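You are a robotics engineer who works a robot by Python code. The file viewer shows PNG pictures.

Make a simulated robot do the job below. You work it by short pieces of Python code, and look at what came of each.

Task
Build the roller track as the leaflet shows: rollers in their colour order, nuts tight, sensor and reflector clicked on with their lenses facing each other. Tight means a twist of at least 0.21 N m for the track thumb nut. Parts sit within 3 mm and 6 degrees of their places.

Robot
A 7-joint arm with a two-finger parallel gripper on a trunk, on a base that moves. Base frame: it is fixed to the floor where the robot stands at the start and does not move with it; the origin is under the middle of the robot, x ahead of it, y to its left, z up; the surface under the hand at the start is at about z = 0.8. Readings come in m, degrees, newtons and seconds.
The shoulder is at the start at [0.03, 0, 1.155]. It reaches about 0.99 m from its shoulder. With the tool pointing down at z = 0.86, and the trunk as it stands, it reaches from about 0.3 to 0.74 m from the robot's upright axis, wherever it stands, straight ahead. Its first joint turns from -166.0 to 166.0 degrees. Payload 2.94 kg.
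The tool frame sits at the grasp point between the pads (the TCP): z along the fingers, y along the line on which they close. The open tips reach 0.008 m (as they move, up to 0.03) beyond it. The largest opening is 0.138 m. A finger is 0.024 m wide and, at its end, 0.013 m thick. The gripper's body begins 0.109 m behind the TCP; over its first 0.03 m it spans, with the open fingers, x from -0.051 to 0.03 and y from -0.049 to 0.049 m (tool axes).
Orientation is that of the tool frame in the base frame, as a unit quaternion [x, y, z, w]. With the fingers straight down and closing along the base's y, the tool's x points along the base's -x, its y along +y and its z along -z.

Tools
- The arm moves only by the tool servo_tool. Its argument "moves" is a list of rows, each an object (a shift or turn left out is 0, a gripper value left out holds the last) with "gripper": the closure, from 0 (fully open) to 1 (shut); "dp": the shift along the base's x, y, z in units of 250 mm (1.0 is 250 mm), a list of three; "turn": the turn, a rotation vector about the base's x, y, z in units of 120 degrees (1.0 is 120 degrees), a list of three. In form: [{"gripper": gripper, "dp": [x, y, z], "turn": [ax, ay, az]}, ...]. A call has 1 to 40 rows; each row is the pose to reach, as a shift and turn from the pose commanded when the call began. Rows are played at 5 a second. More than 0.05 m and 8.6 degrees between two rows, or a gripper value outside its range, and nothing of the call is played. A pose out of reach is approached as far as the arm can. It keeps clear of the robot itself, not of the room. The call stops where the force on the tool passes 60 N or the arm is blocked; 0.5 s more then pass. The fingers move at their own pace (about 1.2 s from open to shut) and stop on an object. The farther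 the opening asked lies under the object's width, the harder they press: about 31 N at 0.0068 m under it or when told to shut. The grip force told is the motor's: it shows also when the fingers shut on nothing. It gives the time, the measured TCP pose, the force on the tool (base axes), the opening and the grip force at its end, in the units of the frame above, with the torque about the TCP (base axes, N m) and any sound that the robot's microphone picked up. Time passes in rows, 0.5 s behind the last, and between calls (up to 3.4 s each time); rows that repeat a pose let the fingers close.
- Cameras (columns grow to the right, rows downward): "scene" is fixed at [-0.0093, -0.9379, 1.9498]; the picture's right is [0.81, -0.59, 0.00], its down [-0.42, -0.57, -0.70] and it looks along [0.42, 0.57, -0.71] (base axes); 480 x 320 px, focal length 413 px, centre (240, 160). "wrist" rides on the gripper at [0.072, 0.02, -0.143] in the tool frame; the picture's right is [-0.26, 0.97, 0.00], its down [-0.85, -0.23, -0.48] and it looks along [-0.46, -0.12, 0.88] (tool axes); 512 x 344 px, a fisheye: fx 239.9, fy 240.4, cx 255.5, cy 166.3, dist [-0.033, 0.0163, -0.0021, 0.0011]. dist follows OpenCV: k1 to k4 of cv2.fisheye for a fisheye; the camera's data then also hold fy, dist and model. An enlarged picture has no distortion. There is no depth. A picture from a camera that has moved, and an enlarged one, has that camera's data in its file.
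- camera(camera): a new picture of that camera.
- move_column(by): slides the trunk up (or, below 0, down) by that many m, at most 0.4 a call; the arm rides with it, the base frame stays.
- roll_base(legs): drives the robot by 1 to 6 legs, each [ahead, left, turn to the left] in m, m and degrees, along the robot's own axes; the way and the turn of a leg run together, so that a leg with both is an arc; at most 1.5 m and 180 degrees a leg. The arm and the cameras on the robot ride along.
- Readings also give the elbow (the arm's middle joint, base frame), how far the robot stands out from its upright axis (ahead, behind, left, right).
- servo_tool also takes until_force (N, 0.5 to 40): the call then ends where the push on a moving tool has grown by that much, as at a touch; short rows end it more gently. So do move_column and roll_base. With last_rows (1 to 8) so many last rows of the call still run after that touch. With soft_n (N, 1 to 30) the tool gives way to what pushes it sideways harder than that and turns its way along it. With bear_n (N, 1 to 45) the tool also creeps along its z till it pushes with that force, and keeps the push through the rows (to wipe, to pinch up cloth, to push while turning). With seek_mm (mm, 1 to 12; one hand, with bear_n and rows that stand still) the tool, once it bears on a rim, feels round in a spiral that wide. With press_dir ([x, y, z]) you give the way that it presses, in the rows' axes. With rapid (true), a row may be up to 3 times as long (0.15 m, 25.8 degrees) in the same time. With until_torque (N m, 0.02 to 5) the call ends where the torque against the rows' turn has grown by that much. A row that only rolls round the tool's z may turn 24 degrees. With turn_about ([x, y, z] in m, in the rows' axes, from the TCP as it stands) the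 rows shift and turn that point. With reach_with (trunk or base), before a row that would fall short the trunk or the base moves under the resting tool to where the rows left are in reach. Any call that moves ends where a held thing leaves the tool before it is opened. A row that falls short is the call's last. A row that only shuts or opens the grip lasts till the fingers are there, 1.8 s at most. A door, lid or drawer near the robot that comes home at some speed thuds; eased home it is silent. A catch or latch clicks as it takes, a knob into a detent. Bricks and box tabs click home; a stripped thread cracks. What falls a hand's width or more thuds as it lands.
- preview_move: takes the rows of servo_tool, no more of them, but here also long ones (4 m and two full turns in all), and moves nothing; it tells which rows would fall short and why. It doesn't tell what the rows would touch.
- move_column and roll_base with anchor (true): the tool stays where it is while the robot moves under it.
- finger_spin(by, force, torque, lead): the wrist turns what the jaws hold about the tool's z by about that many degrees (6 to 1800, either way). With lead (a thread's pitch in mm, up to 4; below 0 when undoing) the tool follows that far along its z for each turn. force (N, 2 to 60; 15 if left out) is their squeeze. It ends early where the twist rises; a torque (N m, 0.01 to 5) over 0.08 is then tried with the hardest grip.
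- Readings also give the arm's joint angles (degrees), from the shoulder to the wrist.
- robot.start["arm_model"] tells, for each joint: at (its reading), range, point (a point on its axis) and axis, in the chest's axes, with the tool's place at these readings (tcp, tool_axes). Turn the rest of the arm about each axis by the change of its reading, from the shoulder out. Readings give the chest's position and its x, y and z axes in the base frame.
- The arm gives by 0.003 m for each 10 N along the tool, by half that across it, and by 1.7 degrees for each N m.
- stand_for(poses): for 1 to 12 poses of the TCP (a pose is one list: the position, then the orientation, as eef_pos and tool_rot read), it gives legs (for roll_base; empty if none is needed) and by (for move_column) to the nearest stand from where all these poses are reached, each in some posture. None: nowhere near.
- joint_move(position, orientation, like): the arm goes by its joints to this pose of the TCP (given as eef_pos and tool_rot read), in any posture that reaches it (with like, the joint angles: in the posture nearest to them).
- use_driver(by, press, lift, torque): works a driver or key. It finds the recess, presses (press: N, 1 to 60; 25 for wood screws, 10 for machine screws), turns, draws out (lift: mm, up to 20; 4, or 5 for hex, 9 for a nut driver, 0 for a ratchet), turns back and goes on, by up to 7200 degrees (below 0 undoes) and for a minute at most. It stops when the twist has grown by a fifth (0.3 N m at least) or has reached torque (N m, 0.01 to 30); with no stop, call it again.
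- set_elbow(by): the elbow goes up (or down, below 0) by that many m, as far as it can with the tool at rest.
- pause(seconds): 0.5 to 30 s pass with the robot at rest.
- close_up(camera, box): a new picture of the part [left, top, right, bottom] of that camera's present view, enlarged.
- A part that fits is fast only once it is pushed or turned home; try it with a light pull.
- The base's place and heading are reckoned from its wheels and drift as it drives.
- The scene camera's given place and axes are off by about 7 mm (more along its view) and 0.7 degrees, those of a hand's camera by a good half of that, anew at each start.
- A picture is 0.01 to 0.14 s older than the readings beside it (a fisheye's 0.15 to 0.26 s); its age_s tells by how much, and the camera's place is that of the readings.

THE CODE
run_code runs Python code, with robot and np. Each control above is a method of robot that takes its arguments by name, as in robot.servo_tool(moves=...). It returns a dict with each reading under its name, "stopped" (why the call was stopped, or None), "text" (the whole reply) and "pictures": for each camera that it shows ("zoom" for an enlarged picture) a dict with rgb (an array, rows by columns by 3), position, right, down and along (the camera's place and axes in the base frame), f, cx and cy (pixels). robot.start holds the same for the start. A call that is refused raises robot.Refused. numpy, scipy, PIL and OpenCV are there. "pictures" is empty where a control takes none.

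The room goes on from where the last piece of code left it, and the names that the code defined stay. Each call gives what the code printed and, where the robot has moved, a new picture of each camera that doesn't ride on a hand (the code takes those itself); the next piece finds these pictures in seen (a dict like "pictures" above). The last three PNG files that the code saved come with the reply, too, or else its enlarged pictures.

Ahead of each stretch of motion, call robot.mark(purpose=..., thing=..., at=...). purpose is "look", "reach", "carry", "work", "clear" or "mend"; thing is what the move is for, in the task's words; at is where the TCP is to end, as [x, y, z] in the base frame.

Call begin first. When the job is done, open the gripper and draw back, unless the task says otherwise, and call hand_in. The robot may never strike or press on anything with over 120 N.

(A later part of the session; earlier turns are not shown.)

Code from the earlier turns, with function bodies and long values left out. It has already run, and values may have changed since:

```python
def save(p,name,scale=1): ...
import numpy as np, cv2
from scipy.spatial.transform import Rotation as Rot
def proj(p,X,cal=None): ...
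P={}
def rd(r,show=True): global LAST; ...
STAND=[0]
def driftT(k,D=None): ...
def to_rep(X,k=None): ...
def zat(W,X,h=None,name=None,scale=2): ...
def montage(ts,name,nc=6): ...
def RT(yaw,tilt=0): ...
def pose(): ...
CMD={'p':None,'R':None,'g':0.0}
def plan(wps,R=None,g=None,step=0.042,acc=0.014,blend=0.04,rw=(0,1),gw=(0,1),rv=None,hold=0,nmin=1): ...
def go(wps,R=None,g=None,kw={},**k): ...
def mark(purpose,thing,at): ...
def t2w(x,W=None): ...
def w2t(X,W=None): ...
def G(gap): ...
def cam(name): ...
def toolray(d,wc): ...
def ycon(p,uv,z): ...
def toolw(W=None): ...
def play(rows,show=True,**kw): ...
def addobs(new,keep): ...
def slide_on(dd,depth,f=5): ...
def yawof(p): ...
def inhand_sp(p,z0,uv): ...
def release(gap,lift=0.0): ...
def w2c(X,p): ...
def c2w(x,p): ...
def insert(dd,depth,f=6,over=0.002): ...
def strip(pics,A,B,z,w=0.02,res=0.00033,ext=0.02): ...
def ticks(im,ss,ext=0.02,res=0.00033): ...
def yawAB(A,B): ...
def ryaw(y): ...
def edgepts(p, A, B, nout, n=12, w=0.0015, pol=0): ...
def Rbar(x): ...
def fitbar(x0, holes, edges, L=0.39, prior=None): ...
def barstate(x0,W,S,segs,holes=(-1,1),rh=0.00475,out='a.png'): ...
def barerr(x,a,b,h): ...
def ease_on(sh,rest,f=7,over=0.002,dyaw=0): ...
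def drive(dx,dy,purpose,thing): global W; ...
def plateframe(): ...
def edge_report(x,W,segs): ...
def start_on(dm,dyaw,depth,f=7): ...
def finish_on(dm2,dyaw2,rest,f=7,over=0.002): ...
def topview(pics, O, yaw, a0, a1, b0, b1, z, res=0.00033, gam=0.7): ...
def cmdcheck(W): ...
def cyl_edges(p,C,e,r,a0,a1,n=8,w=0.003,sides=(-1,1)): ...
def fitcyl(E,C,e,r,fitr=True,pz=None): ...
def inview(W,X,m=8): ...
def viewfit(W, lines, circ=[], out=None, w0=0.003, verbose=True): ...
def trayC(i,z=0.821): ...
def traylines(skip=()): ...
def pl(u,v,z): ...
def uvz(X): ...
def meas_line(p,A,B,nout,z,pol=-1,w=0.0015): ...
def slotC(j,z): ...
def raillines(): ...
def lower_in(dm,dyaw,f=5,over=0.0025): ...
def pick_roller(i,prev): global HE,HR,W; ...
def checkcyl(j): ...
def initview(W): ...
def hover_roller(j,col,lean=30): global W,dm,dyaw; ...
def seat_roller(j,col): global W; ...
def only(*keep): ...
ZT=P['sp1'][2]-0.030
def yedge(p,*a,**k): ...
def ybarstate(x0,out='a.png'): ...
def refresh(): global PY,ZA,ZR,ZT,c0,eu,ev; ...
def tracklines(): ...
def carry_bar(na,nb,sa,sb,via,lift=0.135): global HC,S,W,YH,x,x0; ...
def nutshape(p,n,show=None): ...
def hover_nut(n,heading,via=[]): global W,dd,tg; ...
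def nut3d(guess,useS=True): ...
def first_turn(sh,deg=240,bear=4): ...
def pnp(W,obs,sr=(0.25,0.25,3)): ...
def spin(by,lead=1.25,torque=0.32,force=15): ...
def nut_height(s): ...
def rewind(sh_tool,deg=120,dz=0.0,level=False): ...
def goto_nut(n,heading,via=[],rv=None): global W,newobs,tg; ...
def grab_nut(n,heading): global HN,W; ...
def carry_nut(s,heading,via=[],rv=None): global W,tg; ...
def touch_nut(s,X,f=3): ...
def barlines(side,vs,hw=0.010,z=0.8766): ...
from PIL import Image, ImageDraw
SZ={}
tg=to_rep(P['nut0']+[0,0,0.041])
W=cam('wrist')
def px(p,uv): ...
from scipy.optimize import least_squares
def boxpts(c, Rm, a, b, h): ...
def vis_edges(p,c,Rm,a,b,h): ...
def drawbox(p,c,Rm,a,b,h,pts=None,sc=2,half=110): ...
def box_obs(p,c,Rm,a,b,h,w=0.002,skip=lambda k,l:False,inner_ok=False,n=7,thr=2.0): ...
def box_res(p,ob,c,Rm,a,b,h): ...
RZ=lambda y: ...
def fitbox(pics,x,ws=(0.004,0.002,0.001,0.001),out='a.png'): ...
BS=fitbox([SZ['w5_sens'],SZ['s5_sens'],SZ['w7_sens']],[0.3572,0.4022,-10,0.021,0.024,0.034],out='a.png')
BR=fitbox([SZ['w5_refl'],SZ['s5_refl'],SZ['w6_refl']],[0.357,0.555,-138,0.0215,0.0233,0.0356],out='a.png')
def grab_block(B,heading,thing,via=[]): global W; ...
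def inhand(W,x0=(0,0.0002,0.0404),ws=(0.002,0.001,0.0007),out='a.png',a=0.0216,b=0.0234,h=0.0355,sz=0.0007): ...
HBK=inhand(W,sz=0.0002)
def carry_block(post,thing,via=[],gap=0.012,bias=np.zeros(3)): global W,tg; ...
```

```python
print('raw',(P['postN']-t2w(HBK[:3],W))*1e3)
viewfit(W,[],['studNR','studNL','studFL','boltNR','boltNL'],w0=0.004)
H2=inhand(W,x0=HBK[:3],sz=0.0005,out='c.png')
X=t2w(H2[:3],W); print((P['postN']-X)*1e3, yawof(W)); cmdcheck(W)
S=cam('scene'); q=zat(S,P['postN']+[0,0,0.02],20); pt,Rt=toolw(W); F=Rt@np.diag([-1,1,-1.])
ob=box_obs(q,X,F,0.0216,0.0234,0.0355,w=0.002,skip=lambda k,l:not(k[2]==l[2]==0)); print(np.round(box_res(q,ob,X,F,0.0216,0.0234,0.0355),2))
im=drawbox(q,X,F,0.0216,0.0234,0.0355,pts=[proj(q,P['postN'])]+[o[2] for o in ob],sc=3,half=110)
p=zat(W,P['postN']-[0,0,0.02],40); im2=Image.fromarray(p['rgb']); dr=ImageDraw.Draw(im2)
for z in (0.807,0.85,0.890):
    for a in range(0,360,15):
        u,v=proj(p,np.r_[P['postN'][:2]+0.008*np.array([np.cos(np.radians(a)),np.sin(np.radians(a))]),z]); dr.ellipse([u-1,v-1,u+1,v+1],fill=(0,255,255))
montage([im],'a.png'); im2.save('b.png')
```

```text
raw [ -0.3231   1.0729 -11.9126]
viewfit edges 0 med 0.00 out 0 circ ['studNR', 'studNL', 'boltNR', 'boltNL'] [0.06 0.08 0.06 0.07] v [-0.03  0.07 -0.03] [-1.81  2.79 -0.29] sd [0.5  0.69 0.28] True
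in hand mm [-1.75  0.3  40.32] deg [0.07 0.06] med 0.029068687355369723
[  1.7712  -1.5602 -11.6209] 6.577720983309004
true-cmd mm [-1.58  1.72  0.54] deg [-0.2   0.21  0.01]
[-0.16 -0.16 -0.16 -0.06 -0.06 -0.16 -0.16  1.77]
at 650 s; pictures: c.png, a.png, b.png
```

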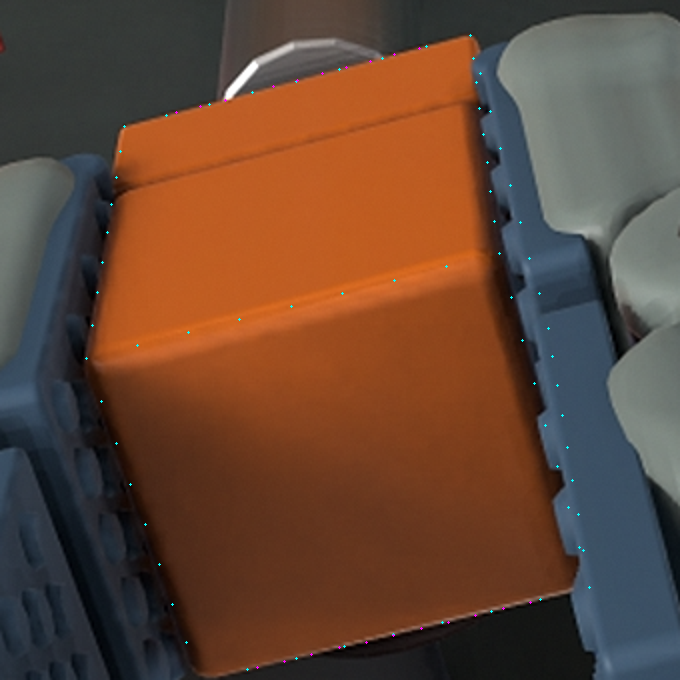

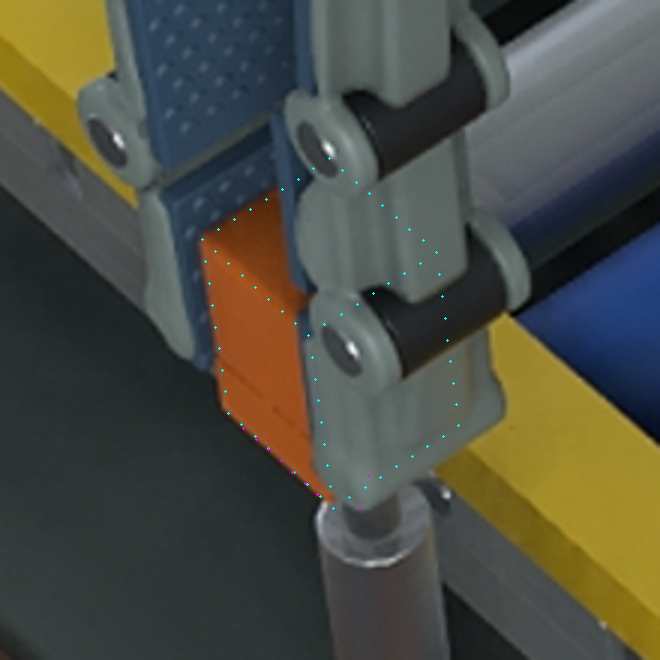

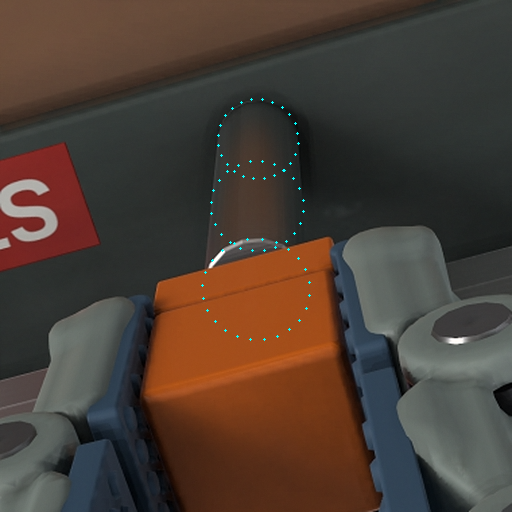

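```python
def block_off(post,marks):
    global W,X
    W=cam('wrist'); viewfit(W,[],marks,w0=0.004)
    H2=inhand(W,x0=HBK[:3],sz=0.0005,out='c.png')
    X=t2w(H2[:3],W); d=P[post]-X; print('pin - block',d*1e3,'yaw',yawof(W)+H2[3]); cmdcheck(W)
    S=cam('scene'); q=zat(S,P[post]+[0,0,0.015],20); pt,Rt=toolw(W); F=Rt@np.diag([-1,1,-1.])
    ob=box_obs(q,X,F,0.0216,0.0234,0.0355,w=0.002,skip=lambda k,l:not(k[2]==l[2]==0)); print(np.round(box_res(q,ob,X,F,0.0216,0.0234,0.0355),2))
    ring=[proj(q,np.r_[P[post][:2]+0.008*np.array([np.cos(np.radians(a)),np.sin(np.radians(a))]),0.890]) for a in range(0,360,20)]
    montage([drawbox(q,X,F,0.0216,0.0234,0.0355,pts=ring+[o[2] for o in ob],sc=3,half=110)],'a.png')
    return driftT(STAND[0])[0].T@d
dd=np.array([1.5,-1.2,-9.3])*1e-3
rows=[{'dp':(dd*[1,1,0.4]/0.25).tolist(),'gripper':CMD['g']},{'dp':(dd/0.25).tolist(),'gripper':CMD['g']},{'dp':(dd/0.25).tolist(),'gripper':CMD['g']}]
r=play(rows)
MK=['studNR','studNL','studFL','boltNR','boltNL']
dd=block_off('postN',MK)
```

```text
t 650.5 pos [ 0.3697 -0.1139  0.9416] yaw 6.07 z [-0.002  -0.0001 -1.    ] F [0.5, -0.7, -0.4] M [-0.01, 0.01, -0.01] gap 0.0241 gf 30.8 stop None
   err mm [0.4 0.6 0.4] deg [-0.01  0.11  0.05] joints allow a turn about the tool's z of: [280.0, -190.0]
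viewfit edges 0 med 0.00 out 0 circ ['studNR', 'boltNR', 'boltNL'] [0.05 0.05 0.01] v [0.   0.03 0.04] [0.83 1.21 0.53] sd [0.64 0.76 0.29] False
in hand mm [-1.69  0.3  40.26] deg [-0.1  0.1] med 0.0453216584703908
pin - block [-0.323   0.154  -3.1404] yaw 6.456715670026578
true-cmd mm [-0.96  1.2   1.31] deg [-0.21  0.18 -0.01]
[ 1.07 -0.87 -1.18 -0.67 -0.67 -0.57 -0.67 -0.98  0.46  0.46]
at 650 s; pictures: scene, c.png, a.png
```

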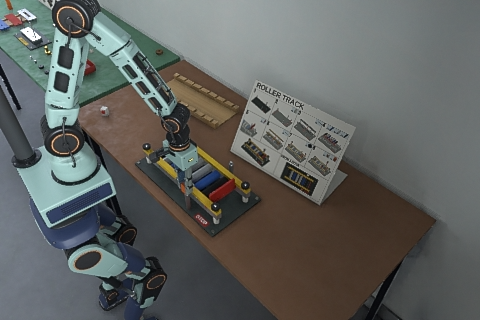

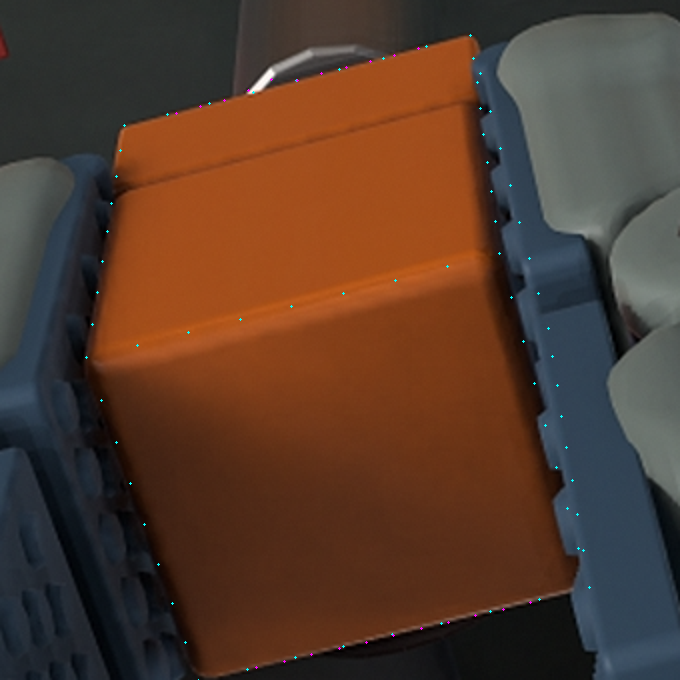

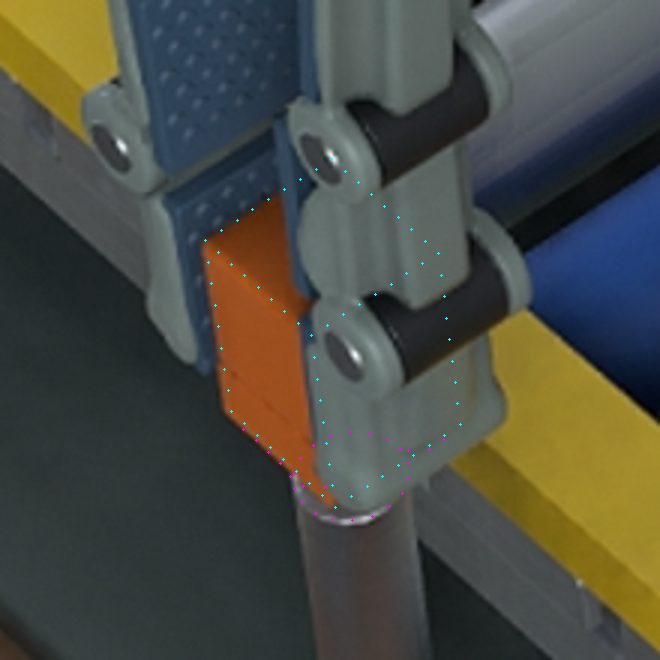

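```python
mark('work','sensor',CMD['p']-[0,0,0.0125])
z0=pose()[0][2]; xy=CMD['p'][:2].copy(); ZPIN=z0-0.0027
rows=[{'dp':[0,0,z/0.25],'gripper':CMD['g']} for z in [-0.002,-0.005,-0.008,-0.011,-0.014]]
r=play(rows,until_force=6); CMD['p'][:2]=xy; print('on pin by',ZPIN-pose()[0][2]); print(r['text'])
dd=block_off('postN',MK)
```

```text
t 652.2 pos [ 0.3691 -0.1151  0.9289] yaw 6.07 z [-0.002  -0.0001 -1.    ] F [1.7, 1.9, -2.6] M [-0.02, -0.05, 0.01] gap 0.0241 gf 30.7 stop stopped in row 5: the force on the tool changed by as much as was asked; the commanded pose now lies on the row's line, as far along as the tool got
    joints allow a turn about the tool's z of: [280.0, -190.0] | heard: snap | 
on pin by 0.010000000000000009
clock: 652.2
eef_pos: [0.3691, -0.1151, 0.9289]
tool_rot: [-0.053, 0.999, 0.0, -0.001]
ft_force: [1.7, 1.9, -2.6]
moment: [-0.02, -0.05, 0.01]
finger_gap: 0.0241
grasp_force: 30.7
joint angles: [12.4, 18.7, -28.1, 134.7, 17.6, 29.9, -60.6]
elbow: [0.2413, 0.0432, 1.4901]
joints allow a turn about the tool's z of: [280.0, -190.0]
trunk travel left (down, up): [-0.378, 0.076]
robot x, y, heading: [0.0767, 0.0929, -0.1]
stands out: [0.345, 0.283, 0.283, 0.283]
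chest position: [0.0768, 0.0899, 1.1567]
chest axes: [[1.0, 0.0029, -0.0004], [-0.0029, 1.0, -0.0001], [0.0004, 0.0001, 1.0]]
heard: snap
stopped in row 5: the force on the tool changed by as much as was asked; the commanded pose now lies on the row's line, as far along as the tool got
viewfit edges 0 med 0.00 out 0 circ ['studNR', 'studNL', 'boltNR', 'boltNL'] [0.06 0.09 0.04 0.1 ] v [-0.09  0.05  0.13] [-0.98  0.3  -0.96] sd [0.45 0.71 0.29] True
in hand mm [-1.76  0.3  40.16] deg [-0.01  0.17] med 0.09857708563726862
pin - block [-0.3524  0.2411 10.5578] yaw 6.586227316444034
true-cmd mm [-1.06  1.04 -0.16] deg [-0.12  0.1   0.03]
[ 0.06  0.17  0.06  0.06 -0.14 -0.04 -0.04 -1.59]
at 652 s; pictures: scene, c.png, a.png
```

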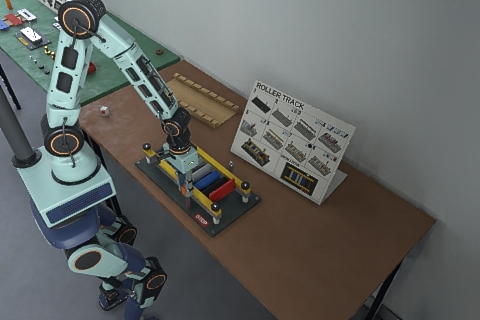

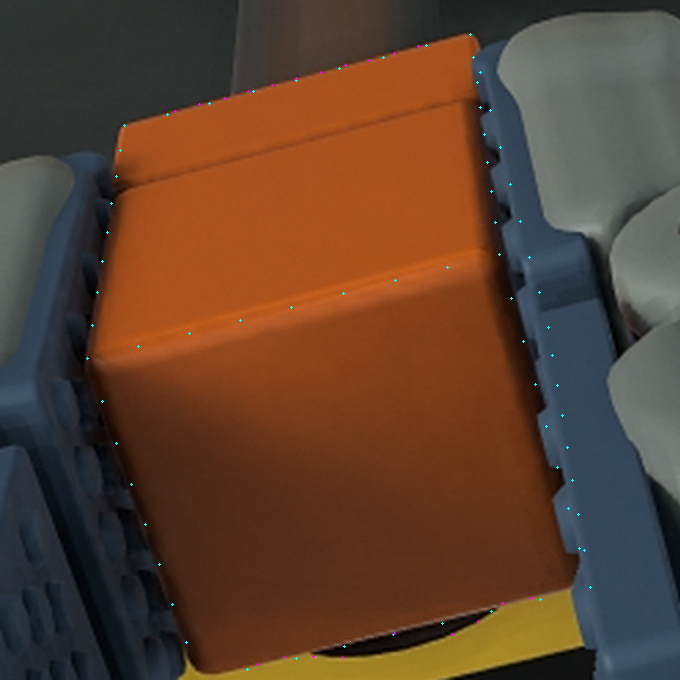

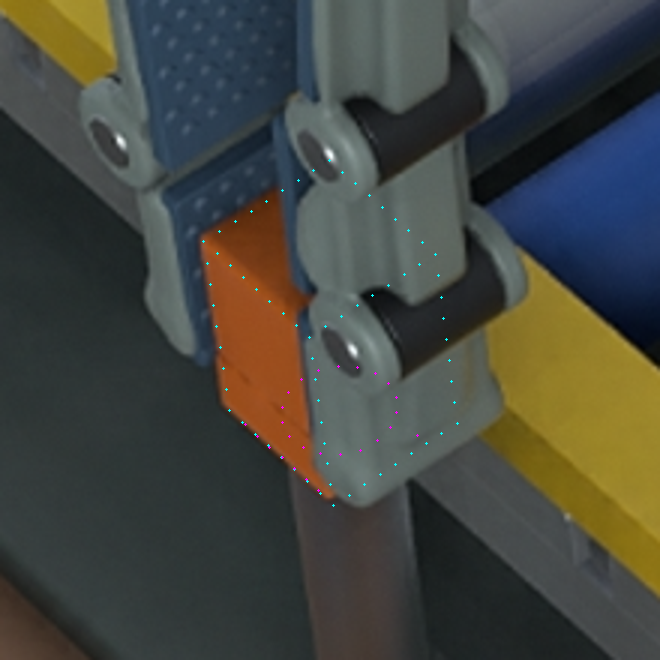

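```python
rows=[{'dp':[0,0,0.0013/0.25],'gripper':CMD['g']}]*4
r=play(rows); print(r['text'])
dd=block_off('postN',MK)
```

```text
t 653.1 pos [ 0.3691 -0.1151  0.9289] yaw 6.07 z [-0.002  -0.0001 -1.    ] F [-0.4, 0.0, -6.3] M [-0.04, -0.02, 0.02] gap 0.0241 gf 30.8 stop None
   err mm [-0.2 -0.6 -1.3] deg [-0.01  0.11  0.05] mean force: [0.25, 0.19, -6.21] | joints allow a turn about the tool's z of: [280.0, -190.0]
clock: 653.1
eef_pos: [0.3691, -0.1151, 0.9289]
tool_rot: [-0.053, 0.999, 0.0, -0.001]
ft_force: [-0.4, 0.0, -6.3]
mean force: [0.25, 0.19, -6.21]
moment: [-0.04, -0.02, 0.02]
finger_gap: 0.0241
grasp_force: 30.8
joint angles: [12.2, 18.7, -28.2, 134.7, 17.5, 29.9, -60.4]
elbow: [0.2413, 0.0432, 1.4901]
joints allow a turn about the tool's z of: [280.0, -190.0]
trunk travel left (down, up): [-0.378, 0.076]
robot x, y, heading: [0.0767, 0.0928, -0.1]
stands out: [0.345, 0.283, 0.283, 0.283]
chest position: [0.0767, 0.0896, 1.1567]
chest axes: [[1.0, 0.0028, -0.0003], [-0.0028, 1.0, 0.0002], [0.0003, -0.0002, 1.0]]
viewfit edges 0 med 0.00 out 0 circ ['studNR', 'boltNR', 'boltNL'] [0.05 0.04 0.01] v [-0.09  0.16  0.15] [-0.61  0.23 -0.95] sd [1.1  0.97 0.3 ] False
in hand mm [-1.76  0.3  40.16] deg [0.05 0.17] med 0.10227191214938049
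pin - block [-0.4628  0.2659 10.6311] yaw 6.658333981195278
true-cmd mm [-0.84  1.04 -1.53] deg [-0.15  0.24  0.04]
[-0.04 -0.04 -0.04 -0.04 -0.14 -0.04 -0.04 -1.79]
at 653 s; pictures: scene, c.png, a.png
```

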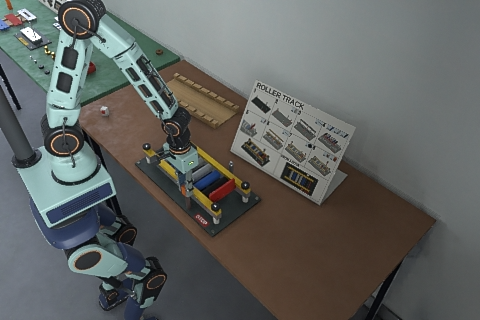

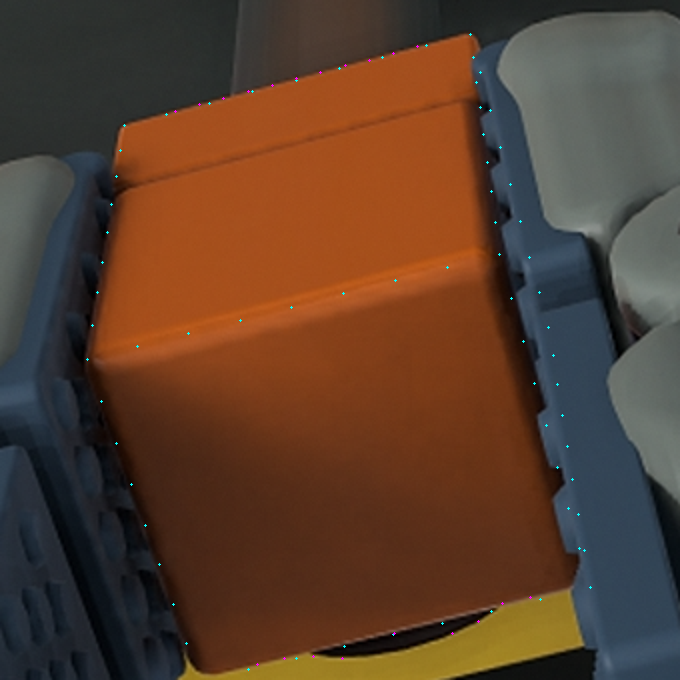

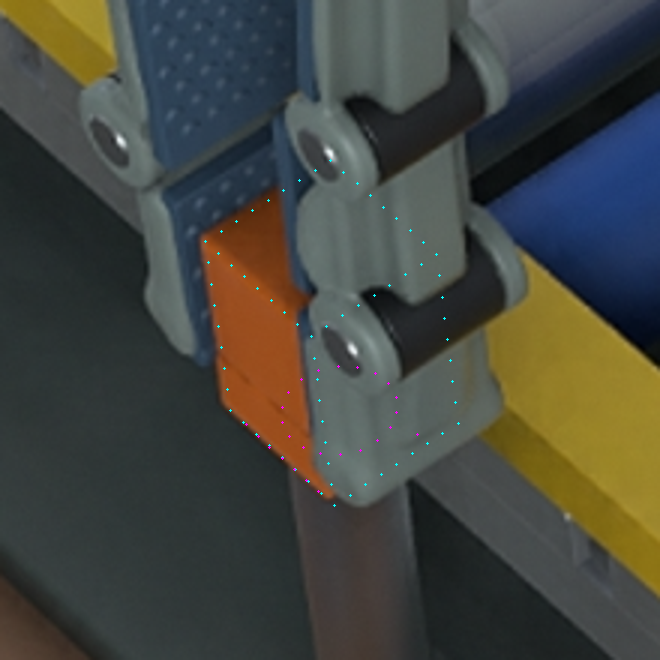

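```python
mark('clear','sensor',np.r_[CMD['p'][:2],0.985])
r=play([{'dp':[0,0,-0.002/0.25],'gripper':CMD['g']},{'dp':[0,0,-0.002/0.25],'gripper':G(0.040)}])
print(r['finger_gap']); assert r['finger_gap']>0.033
r=grab_block(BR,BR[2]+180,'reflector',via=[np.array([0.435,0.0,0.99]),np.array([0.435,0.25,0.99])])
```

```text
t 653.8 pos [ 0.3699 -0.1154  0.9295] yaw 6.07 z [-0.002  -0.0001 -1.    ] F [0.3, -1.0, -0.3] M [0.03, 0.0, 0.0] gap 0.0398 gf 0.0 stop None
   err mm [ 0.6 -0.9  1.3] deg [-0.01  0.11  0.05] joints allow a turn about the tool's z of: [280.0, -190.0]
0.0398
27 rows
t 659.8 pos [0.359  0.5548 0.8378] yaw 37.56 z [-0.0057 -0.0019 -1.    ] F [0.6, -0.6, -0.2] M [-0.02, 0.03, 0.01] gap 0.0239 gf 30.7 stop None
   err mm [-0.6 -1.6  1. ] deg [-0.11  0.33  0.02] mean force: [0.32, -0.29, -0.28] | joints allow a turn about the tool's z of: [190.0, -240.0]
[-60.0, 48.7, 1.6, 94.4, -1.7, 37.0, 25.1]
at 660 s; pictures: scene, b.png
```

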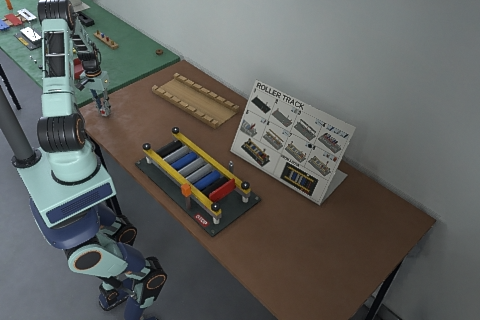

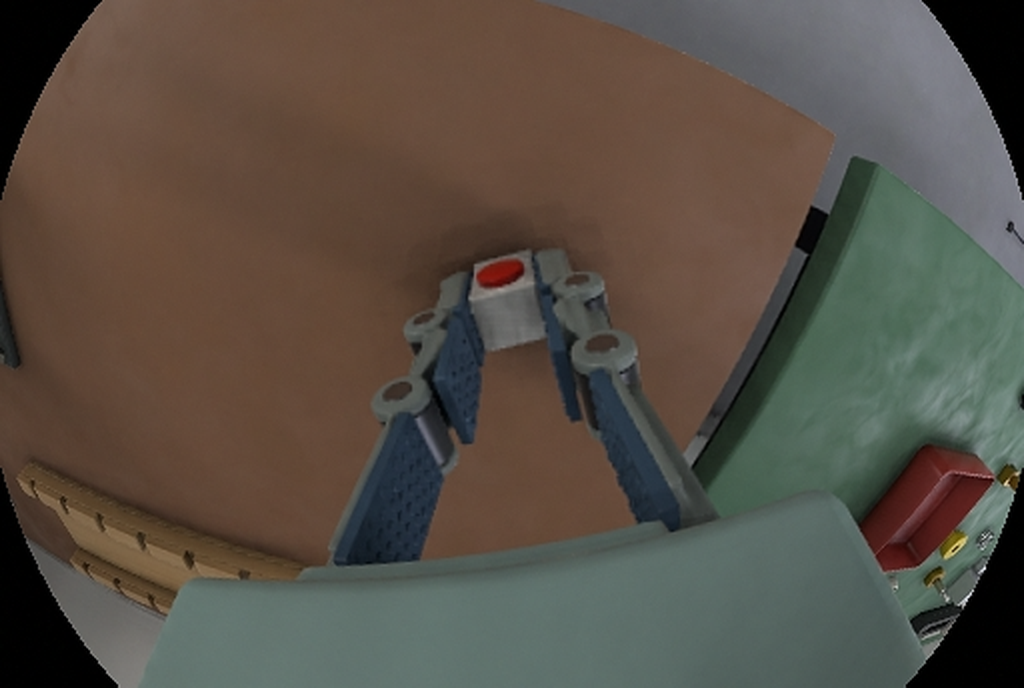

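```python
_=inhand(W,x0=(0,0.0003,0.0408),ws=(0.003,0.001,0.0007),sz=0.003,out='b.png')
HBK=inhand(W,x0=(0,0.0003,0.0408),ws=(0.003,0.001,0.0007),sz=0.0005)
print(w2t(np.r_[BR[:2],ZT],W)*1e3); cmdcheck(W)
```

```text
in hand mm [-0.75  0.3  41.05] deg [ 0.16 -0.  ] med 0.007745841546067684
in hand mm [-0.68  0.3  40.86] deg [ 0.21 -0.04] med 0.022768393180214126
[-1.8714  0.4101 41.9969]
true-cmd mm [-1.18 -1.27  2.51] deg [-0.27  0.08 -0.08]
at 660 s; pictures: b.png, a.png
```

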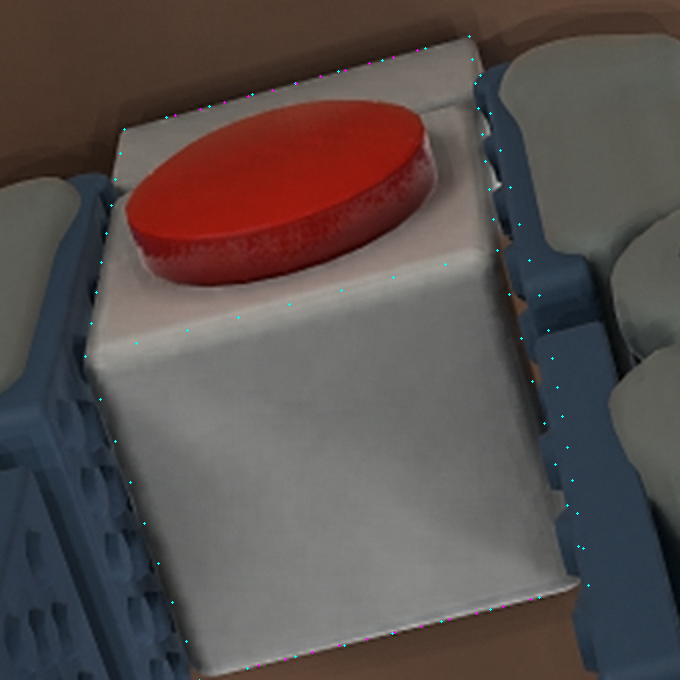

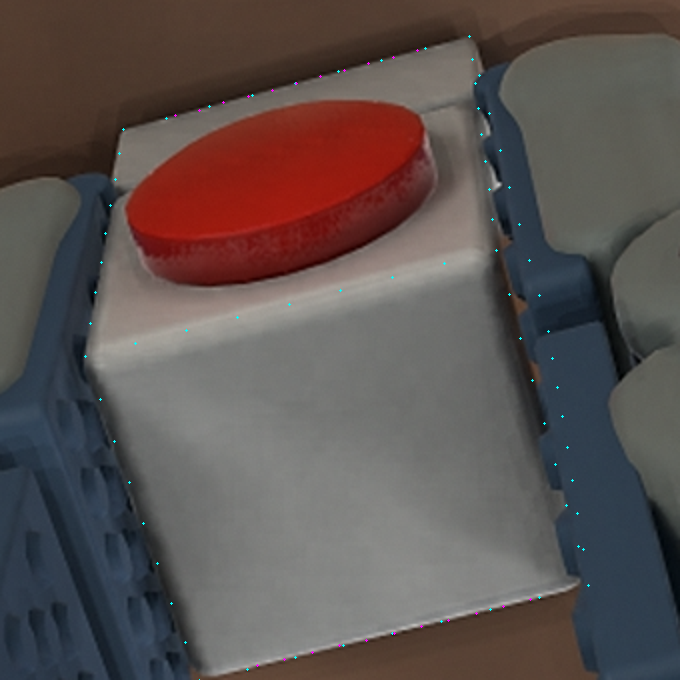

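```python
HBK[:3]=[-0.00074,0.0003,0.0410]
carry_block('postF','reflector',gap=0.006,bias=np.array([0.0008,-0.001,-0.001]))
MK=['studNR','studFR','studFL','studNL','boltFR','boltFL','boltNR','boltNL']
dd=block_off('postF',MK); save(W,'b.png',2)
```

```text
heading 6.8071487162562
t 664.7 pos [ 0.5695 -0.0926  0.9473] yaw 5.96 z [-0.002  -0.0001 -1.    ] F [-0.3, 0.8, -1.4] M [-0.04, -0.04, 0.01] gap 0.0239 gf 31.1 stop None
   err mm [ 0.7 -0.2  2.1] deg [-0.01  0.11 -0.09] joints allow a turn about the tool's z of: [250.0, -190.0]
[7.9, 34.3, -18.1, 101.5, 14.0, 46.5, -38.6]
viewfit edges 0 med 0.00 out 0 circ ['studNR', 'studFR', 'boltFR', 'boltFL'] [0.02 0.06 0.06 0.02] v [0.09 0.12 0.03] [-0.52  0.42  1.73] sd [0.43 0.38 0.19] True
in hand mm [-0.65  0.3  40.93] deg [-0.    0.05] med 0.026950457670114607
pin - block [ 0.1046  0.5318 -8.8453] yaw 6.436340869612448
true-cmd mm [-0.61  0.48  3.78] deg [-0.01  0.3  -0.15]
[-0.91 -1.12 -1.02 -1.02 -1.02 -1.02 -1.02  0.08 -1.34]
at 665 s; pictures: scene, c.png, a.png, b.png
```

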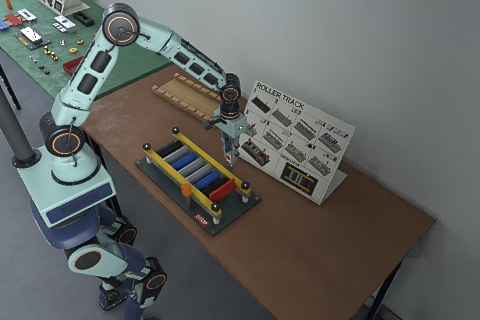

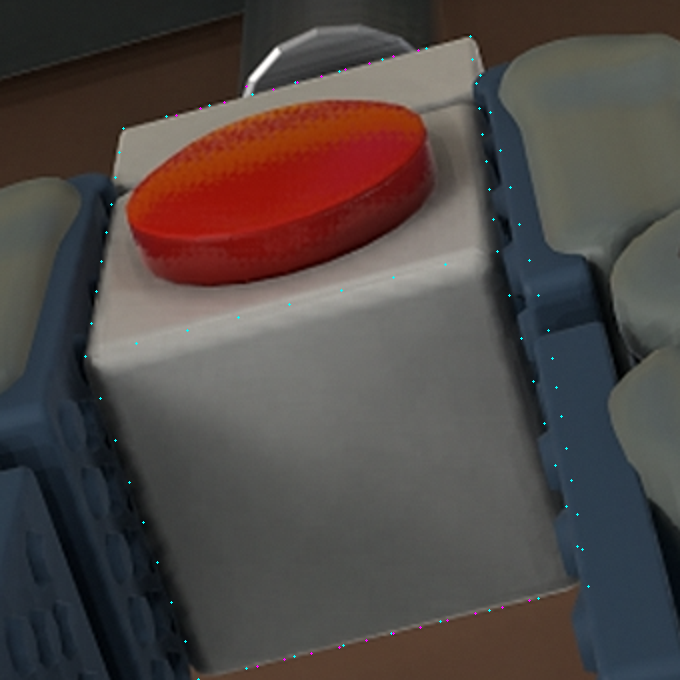

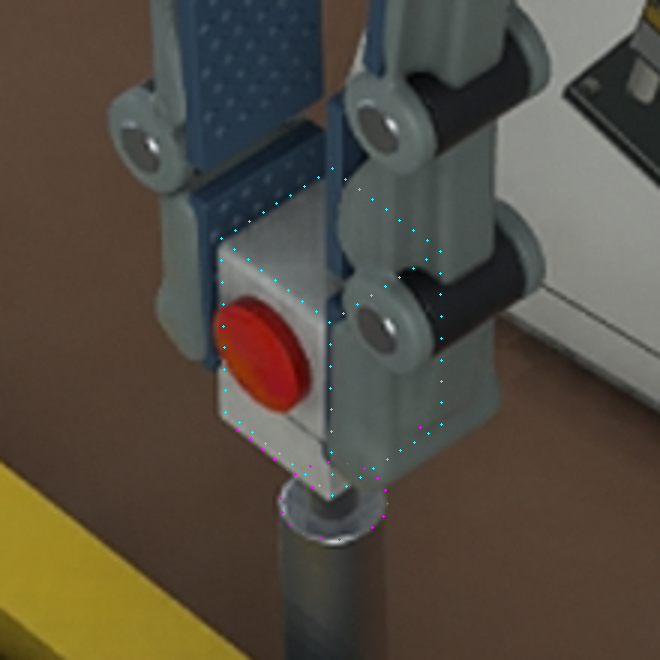

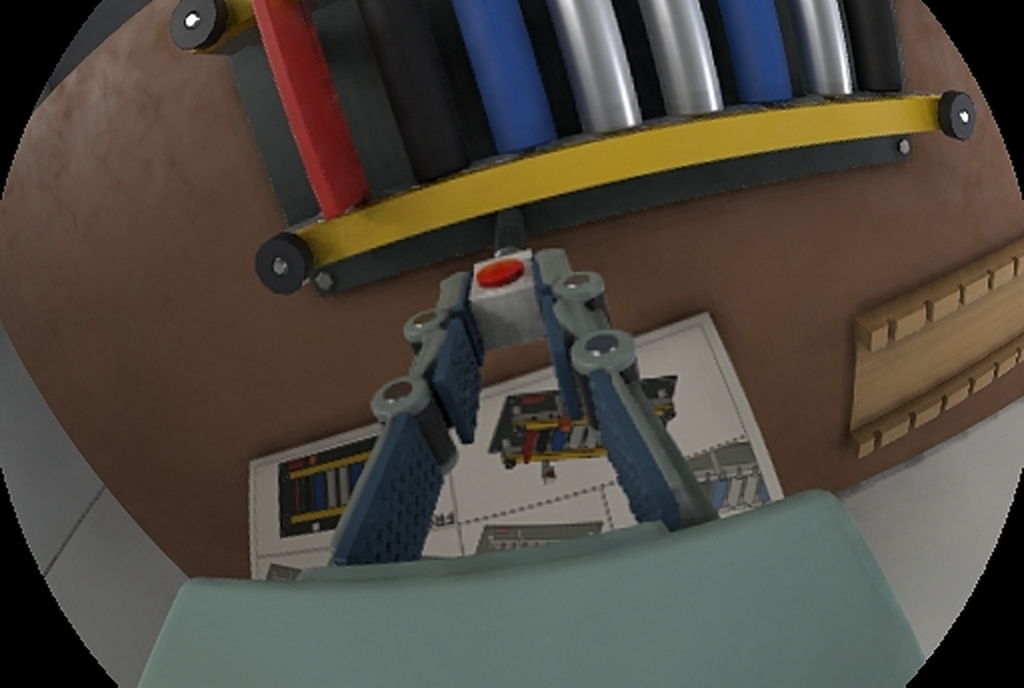

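```python
dd=block_off('postF',MK)
z=robot.close_up(camera='wrist',box=[235,175,355,255]); Image.fromarray(z['pictures']['zoom']['rgb']).rotate(180).save('b.png')
```

```text
viewfit edges 0 med 0.00 out 0 circ ['studNR', 'studFR', 'boltFR', 'boltFL'] [0.04 0.03 0.02 0.01] v [0.07 0.1  0.05] [-0.56  0.62  1.81] sd [0.41 0.36 0.18] True
in hand mm [-0.66  0.3  40.93] deg [0.01 0.05] med 0.029204462740571084
pin - block [ 0.0879  0.3928 -8.9461] yaw 6.469136230984743
true-cmd mm [-0.61  0.64  3.88] deg [-0.03  0.29 -0.14]
[-1.12 -1.12 -1.12 -1.12 -1.12 -1.02 -1.12  0.3   1.61 -0.8 ]
at 665 s; pictures: c.png, a.png, b.png
```

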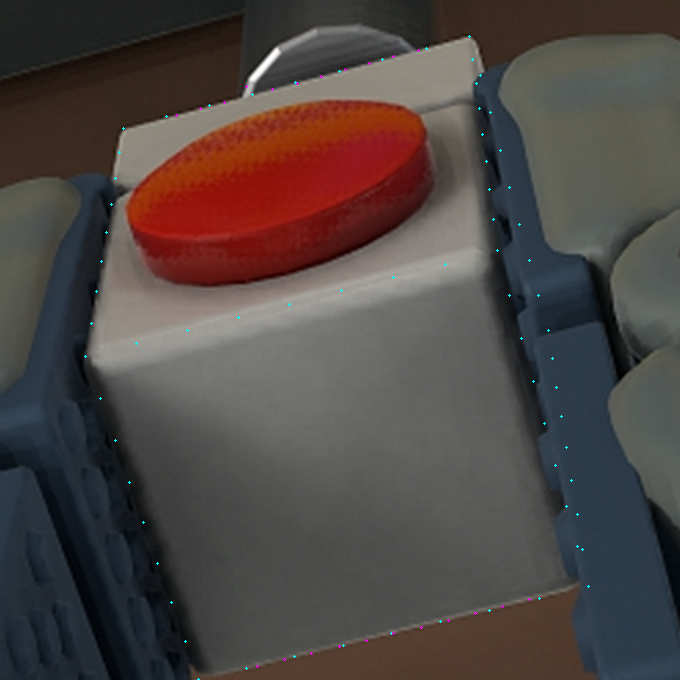

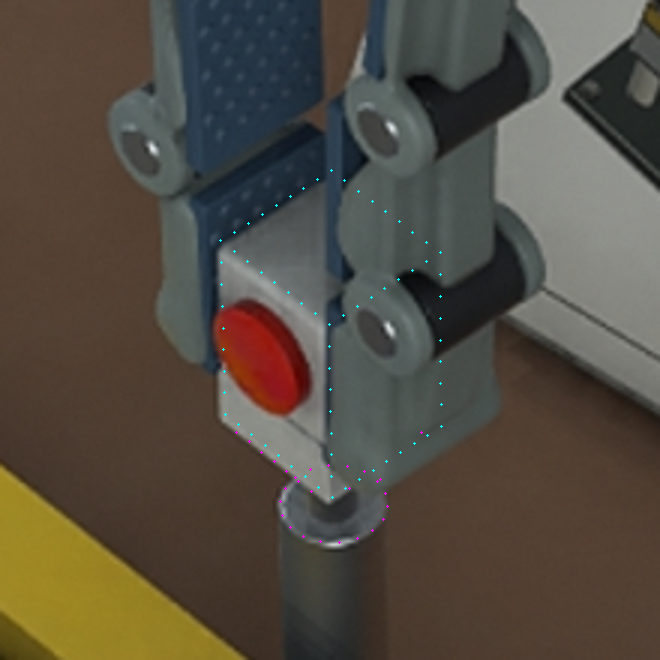

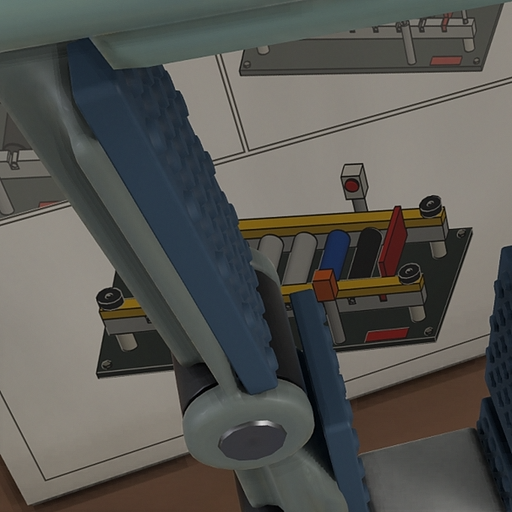

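```python
mark('work','reflector',CMD['p']-[0,0,0.018])
dxy=np.array([0.0004,0.0002]); z0=pose()[0][2]; xy=CMD['p'][:2]+dxy; ZPIN=z0-0.0083
rows=[{'dp':[dxy[0]/0.25,dxy[1]/0.25,z/0.25],'gripper':CMD['g']} for z in [-0.004,-0.007,-0.010,-0.013,-0.0155,-0.018]]
r=play(rows,until_force=6); CMD['p'][:2]=xy; print('on pin by',ZPIN-pose()[0][2]); print([l for l in r['text'].split('\n') if 'heard' in l])
dd=block_off('postF',MK)
```

```text
t 666.7 pos [ 0.5694 -0.0925  0.9305] yaw 5.84 z [-0.002  -0.0001 -1.    ] F [1.0, 0.5, -1.2] M [-0.07, -0.02, 0.01] gap 0.0239 gf 30.7 stop stopped in row 6: the force on the tool changed by as much as was asked; the commanded pose now lies on the row's line, as far along as the tool got
    joints allow a turn about the tool's z of: [250.0, -190.0] | heard: snap | 
on pin by 0.008500000000000063
['heard: snap']
viewfit edges 0 med 0.00 out 0 circ ['studNR', 'studFR', 'boltFR', 'boltFL'] [0.02 0.06 0.04 0.01] v [-0.1   0.03  0.05] [ 0.17  1.81 -0.2 ] sd [0.34 0.36 0.17] True
in hand mm [-0.69  0.3  40.96] deg [0.24 0.03] med 0.02027968810366096
pin - block [-0.0117 -0.0035 10.2758] yaw 6.635743207684813
true-cmd mm [-1.04  0.95 -0.64] deg [-0.19  0.15 -0.2 ]
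[ 0.43  0.43  0.43  0.54  0.43  0.32  0.43 -0.67  1.09]
at 667 s; pictures: scene, c.png, a.png
```

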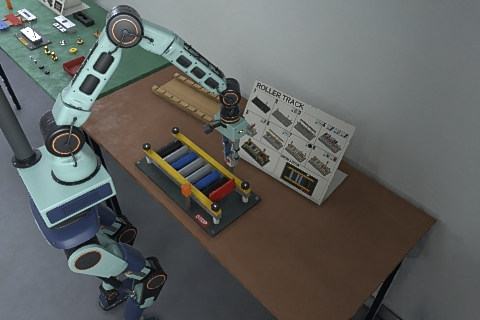

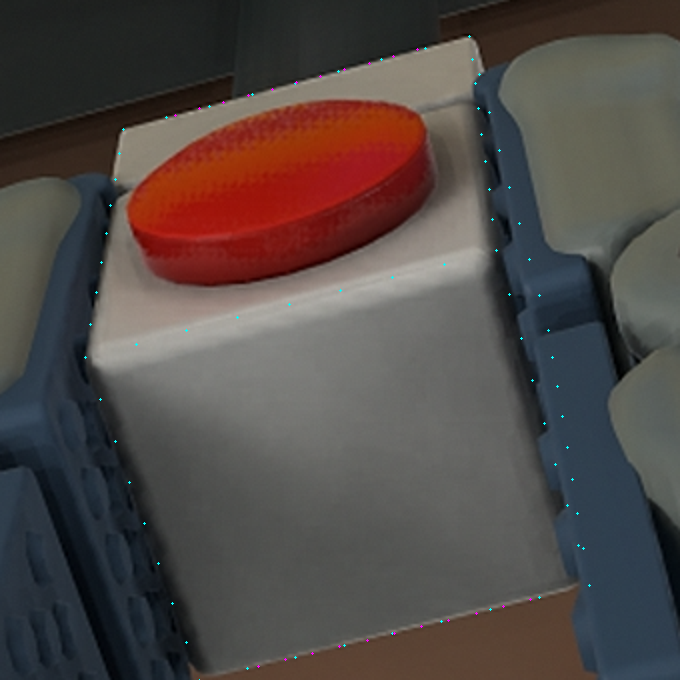

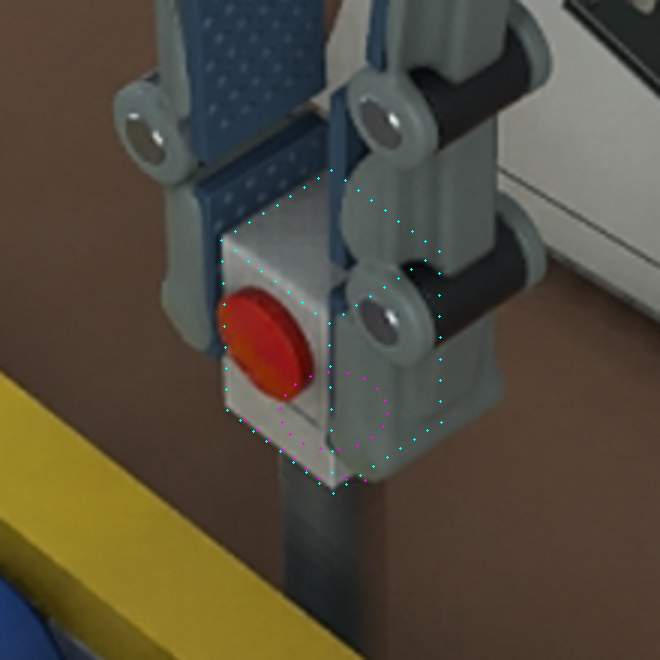

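```python
rows=[{'dp':[0,0,0.0015/0.25],'gripper':CMD['g']}]*4
r=play(rows); print([l for l in r['text'].split('\n') if 'heard' in l])
dd=block_off('postF',MK)
```

```text
t 667.5 pos [ 0.5694 -0.0925  0.9305] yaw 5.84 z [-0.002  -0.0001 -1.    ] F [-0.9, -0.5, -1.9] M [-0.09, -0.05, -0.03] gap 0.0239 gf 31.1 stop None
   err mm [ 0.2 -0.3 -1.5] deg [-0.01  0.11 -0.21] mean force: [0.54, 0.52, -2.5] | joints allow a turn about the tool's z of: [250.0, -190.0]
[]
viewfit edges 0 med 0.00 out 0 circ ['studNR', 'studFR', 'boltFR', 'boltFL'] [0.02 0.09 0.08 0.01] v [-0.08  0.03  0.03] [ 0.21  1.66 -0.24] sd [0.36 0.37 0.17] True
in hand mm [-0.68  0.3  40.96] deg [0.18 0.03] med 0.014640622256471465
pin - block [-0.0026  0.1114 10.3351] yaw 6.5695725128731866
true-cmd mm [-1.03  0.82 -2.2 ] deg [-0.18  0.16 -0.2 ]
[ 0.54  0.43  0.43  0.54  0.54  0.43  0.43 -0.78  0.98]
at 668 s; pictures: scene, c.png, a.png
```

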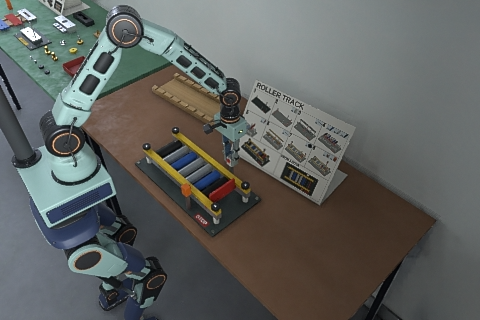

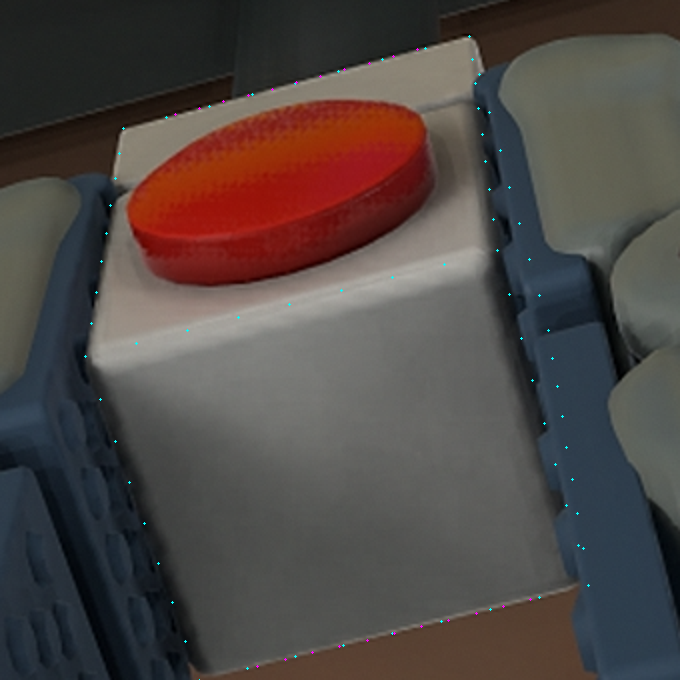

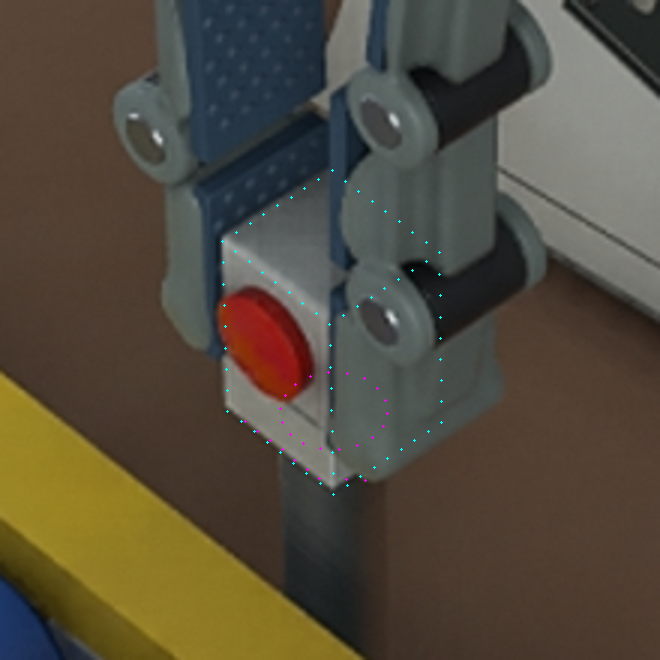

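```python
rows=[{'dp':[0,0,0.0012/0.25],'gripper':CMD['g']}]*3
r=play(rows); print([l for l in r['text'].split('\n') if 'heard' in l])
W=cam('wrist'); viewfit(W,[],MK,w0=0.004); H2=inhand(W,x0=HBK[:3],sz=0.0005,out='c.png'); print((P['postF']-t2w(H2[:3],W))*1e3)
```

```text
t 668.2 pos [ 0.5694 -0.0925  0.9305] yaw 5.96 z [-0.002  -0.0001 -1.    ] F [0.3, 0.1, -5.6] M [-0.08, -0.04, 0.03] gap 0.0239 gf 31.5 stop None
   err mm [ 0.2 -0.3 -2.7] deg [-0.01  0.11 -0.09] mean force: [-0.31, 0.38, -5.26] | joints allow a turn about the tool's z of: [250.0, -190.0]
[]
viewfit edges 0 med 0.00 out 0 circ ['studNR', 'studFR', 'boltFR', 'boltFL'] [0.02 0.04 0.02 0.02] v [-0.1   0.02  0.05] [ 0.17  1.78 -0.2 ] sd [0.34 0.36 0.17] True
in hand mm [-0.68  0.3  40.96] deg [0.17 0.03] med 0.016460648902955087
[-0.0358  0.0011 10.3029]
at 668 s; pictures: scene, c.png
```

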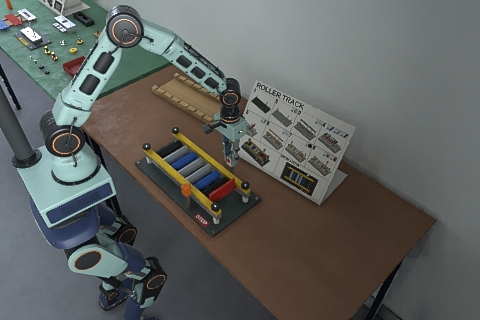

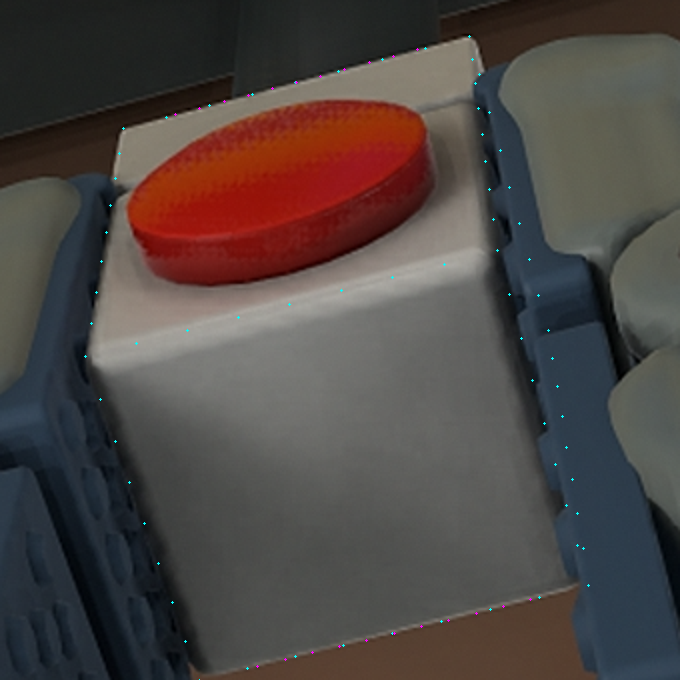

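```python
end=np.array([0.49,0.02,1.09])
mark('clear','reflector',end)
r=play([{'dp':[0,0,-0.003/0.25],'gripper':CMD['g']},{'dp':[0,0,-0.003/0.25],'gripper':G(0.040)}])
assert r['finger_gap']>0.033
wps=[np.r_[CMD['p'][:2],1.0],end]; kw_=dict(g=0.0,gw=(0.3,0.9),blend=0.04,hold=1)
pvw=robot.preview_move(moves=plan(wps,CMD['R'],**kw_)); assert 'every row' in pvw['text'],pvw['text']
go(wps,CMD['R'],**kw_)
W=cam('wrist'); save(W,'b.png',2)
S=cam('scene'); z=robot.close_up(camera='scene',box=[115,115,295,245]); Image.fromarray(z['pictures']['zoom']['rgb']).resize((960,int(960*z['pictures']['zoom']['rgb'].shape[0]/z['pictures']['zoom']['rgb'].shape[1])),Image.BICUBIC).save('a.png')
```

```text
t 669.0 pos [ 0.5691 -0.0923  0.9303] yaw 5.96 z [ 0.  0. -1.] F [0.1, 0.0, 0.9] M [-0.01, 0.0, 0.03] gap 0.0401 gf 0.0 stop None
   err mm [-0.1 -0.1  0.1] deg [-0.    0.   -0.09] joints allow a turn about the tool's z of: [250.0, -190.0]
t 671.3 pos [0.4894 0.0198 1.089 ] yaw 6.07 z [-0.006  -0.0003 -1.    ] F [-0.2, -0.4, -0.1] M [0.01, 0.0, 0.02] gap 0.1381 gf 0.2 stop None
   err mm [-0.6 -0.2 -1. ] deg [-0.02  0.34  0.02] joints allow a turn about the tool's z of: [190.0, -150.0]
at 671 s; pictures: scene, b.png, a.png
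```

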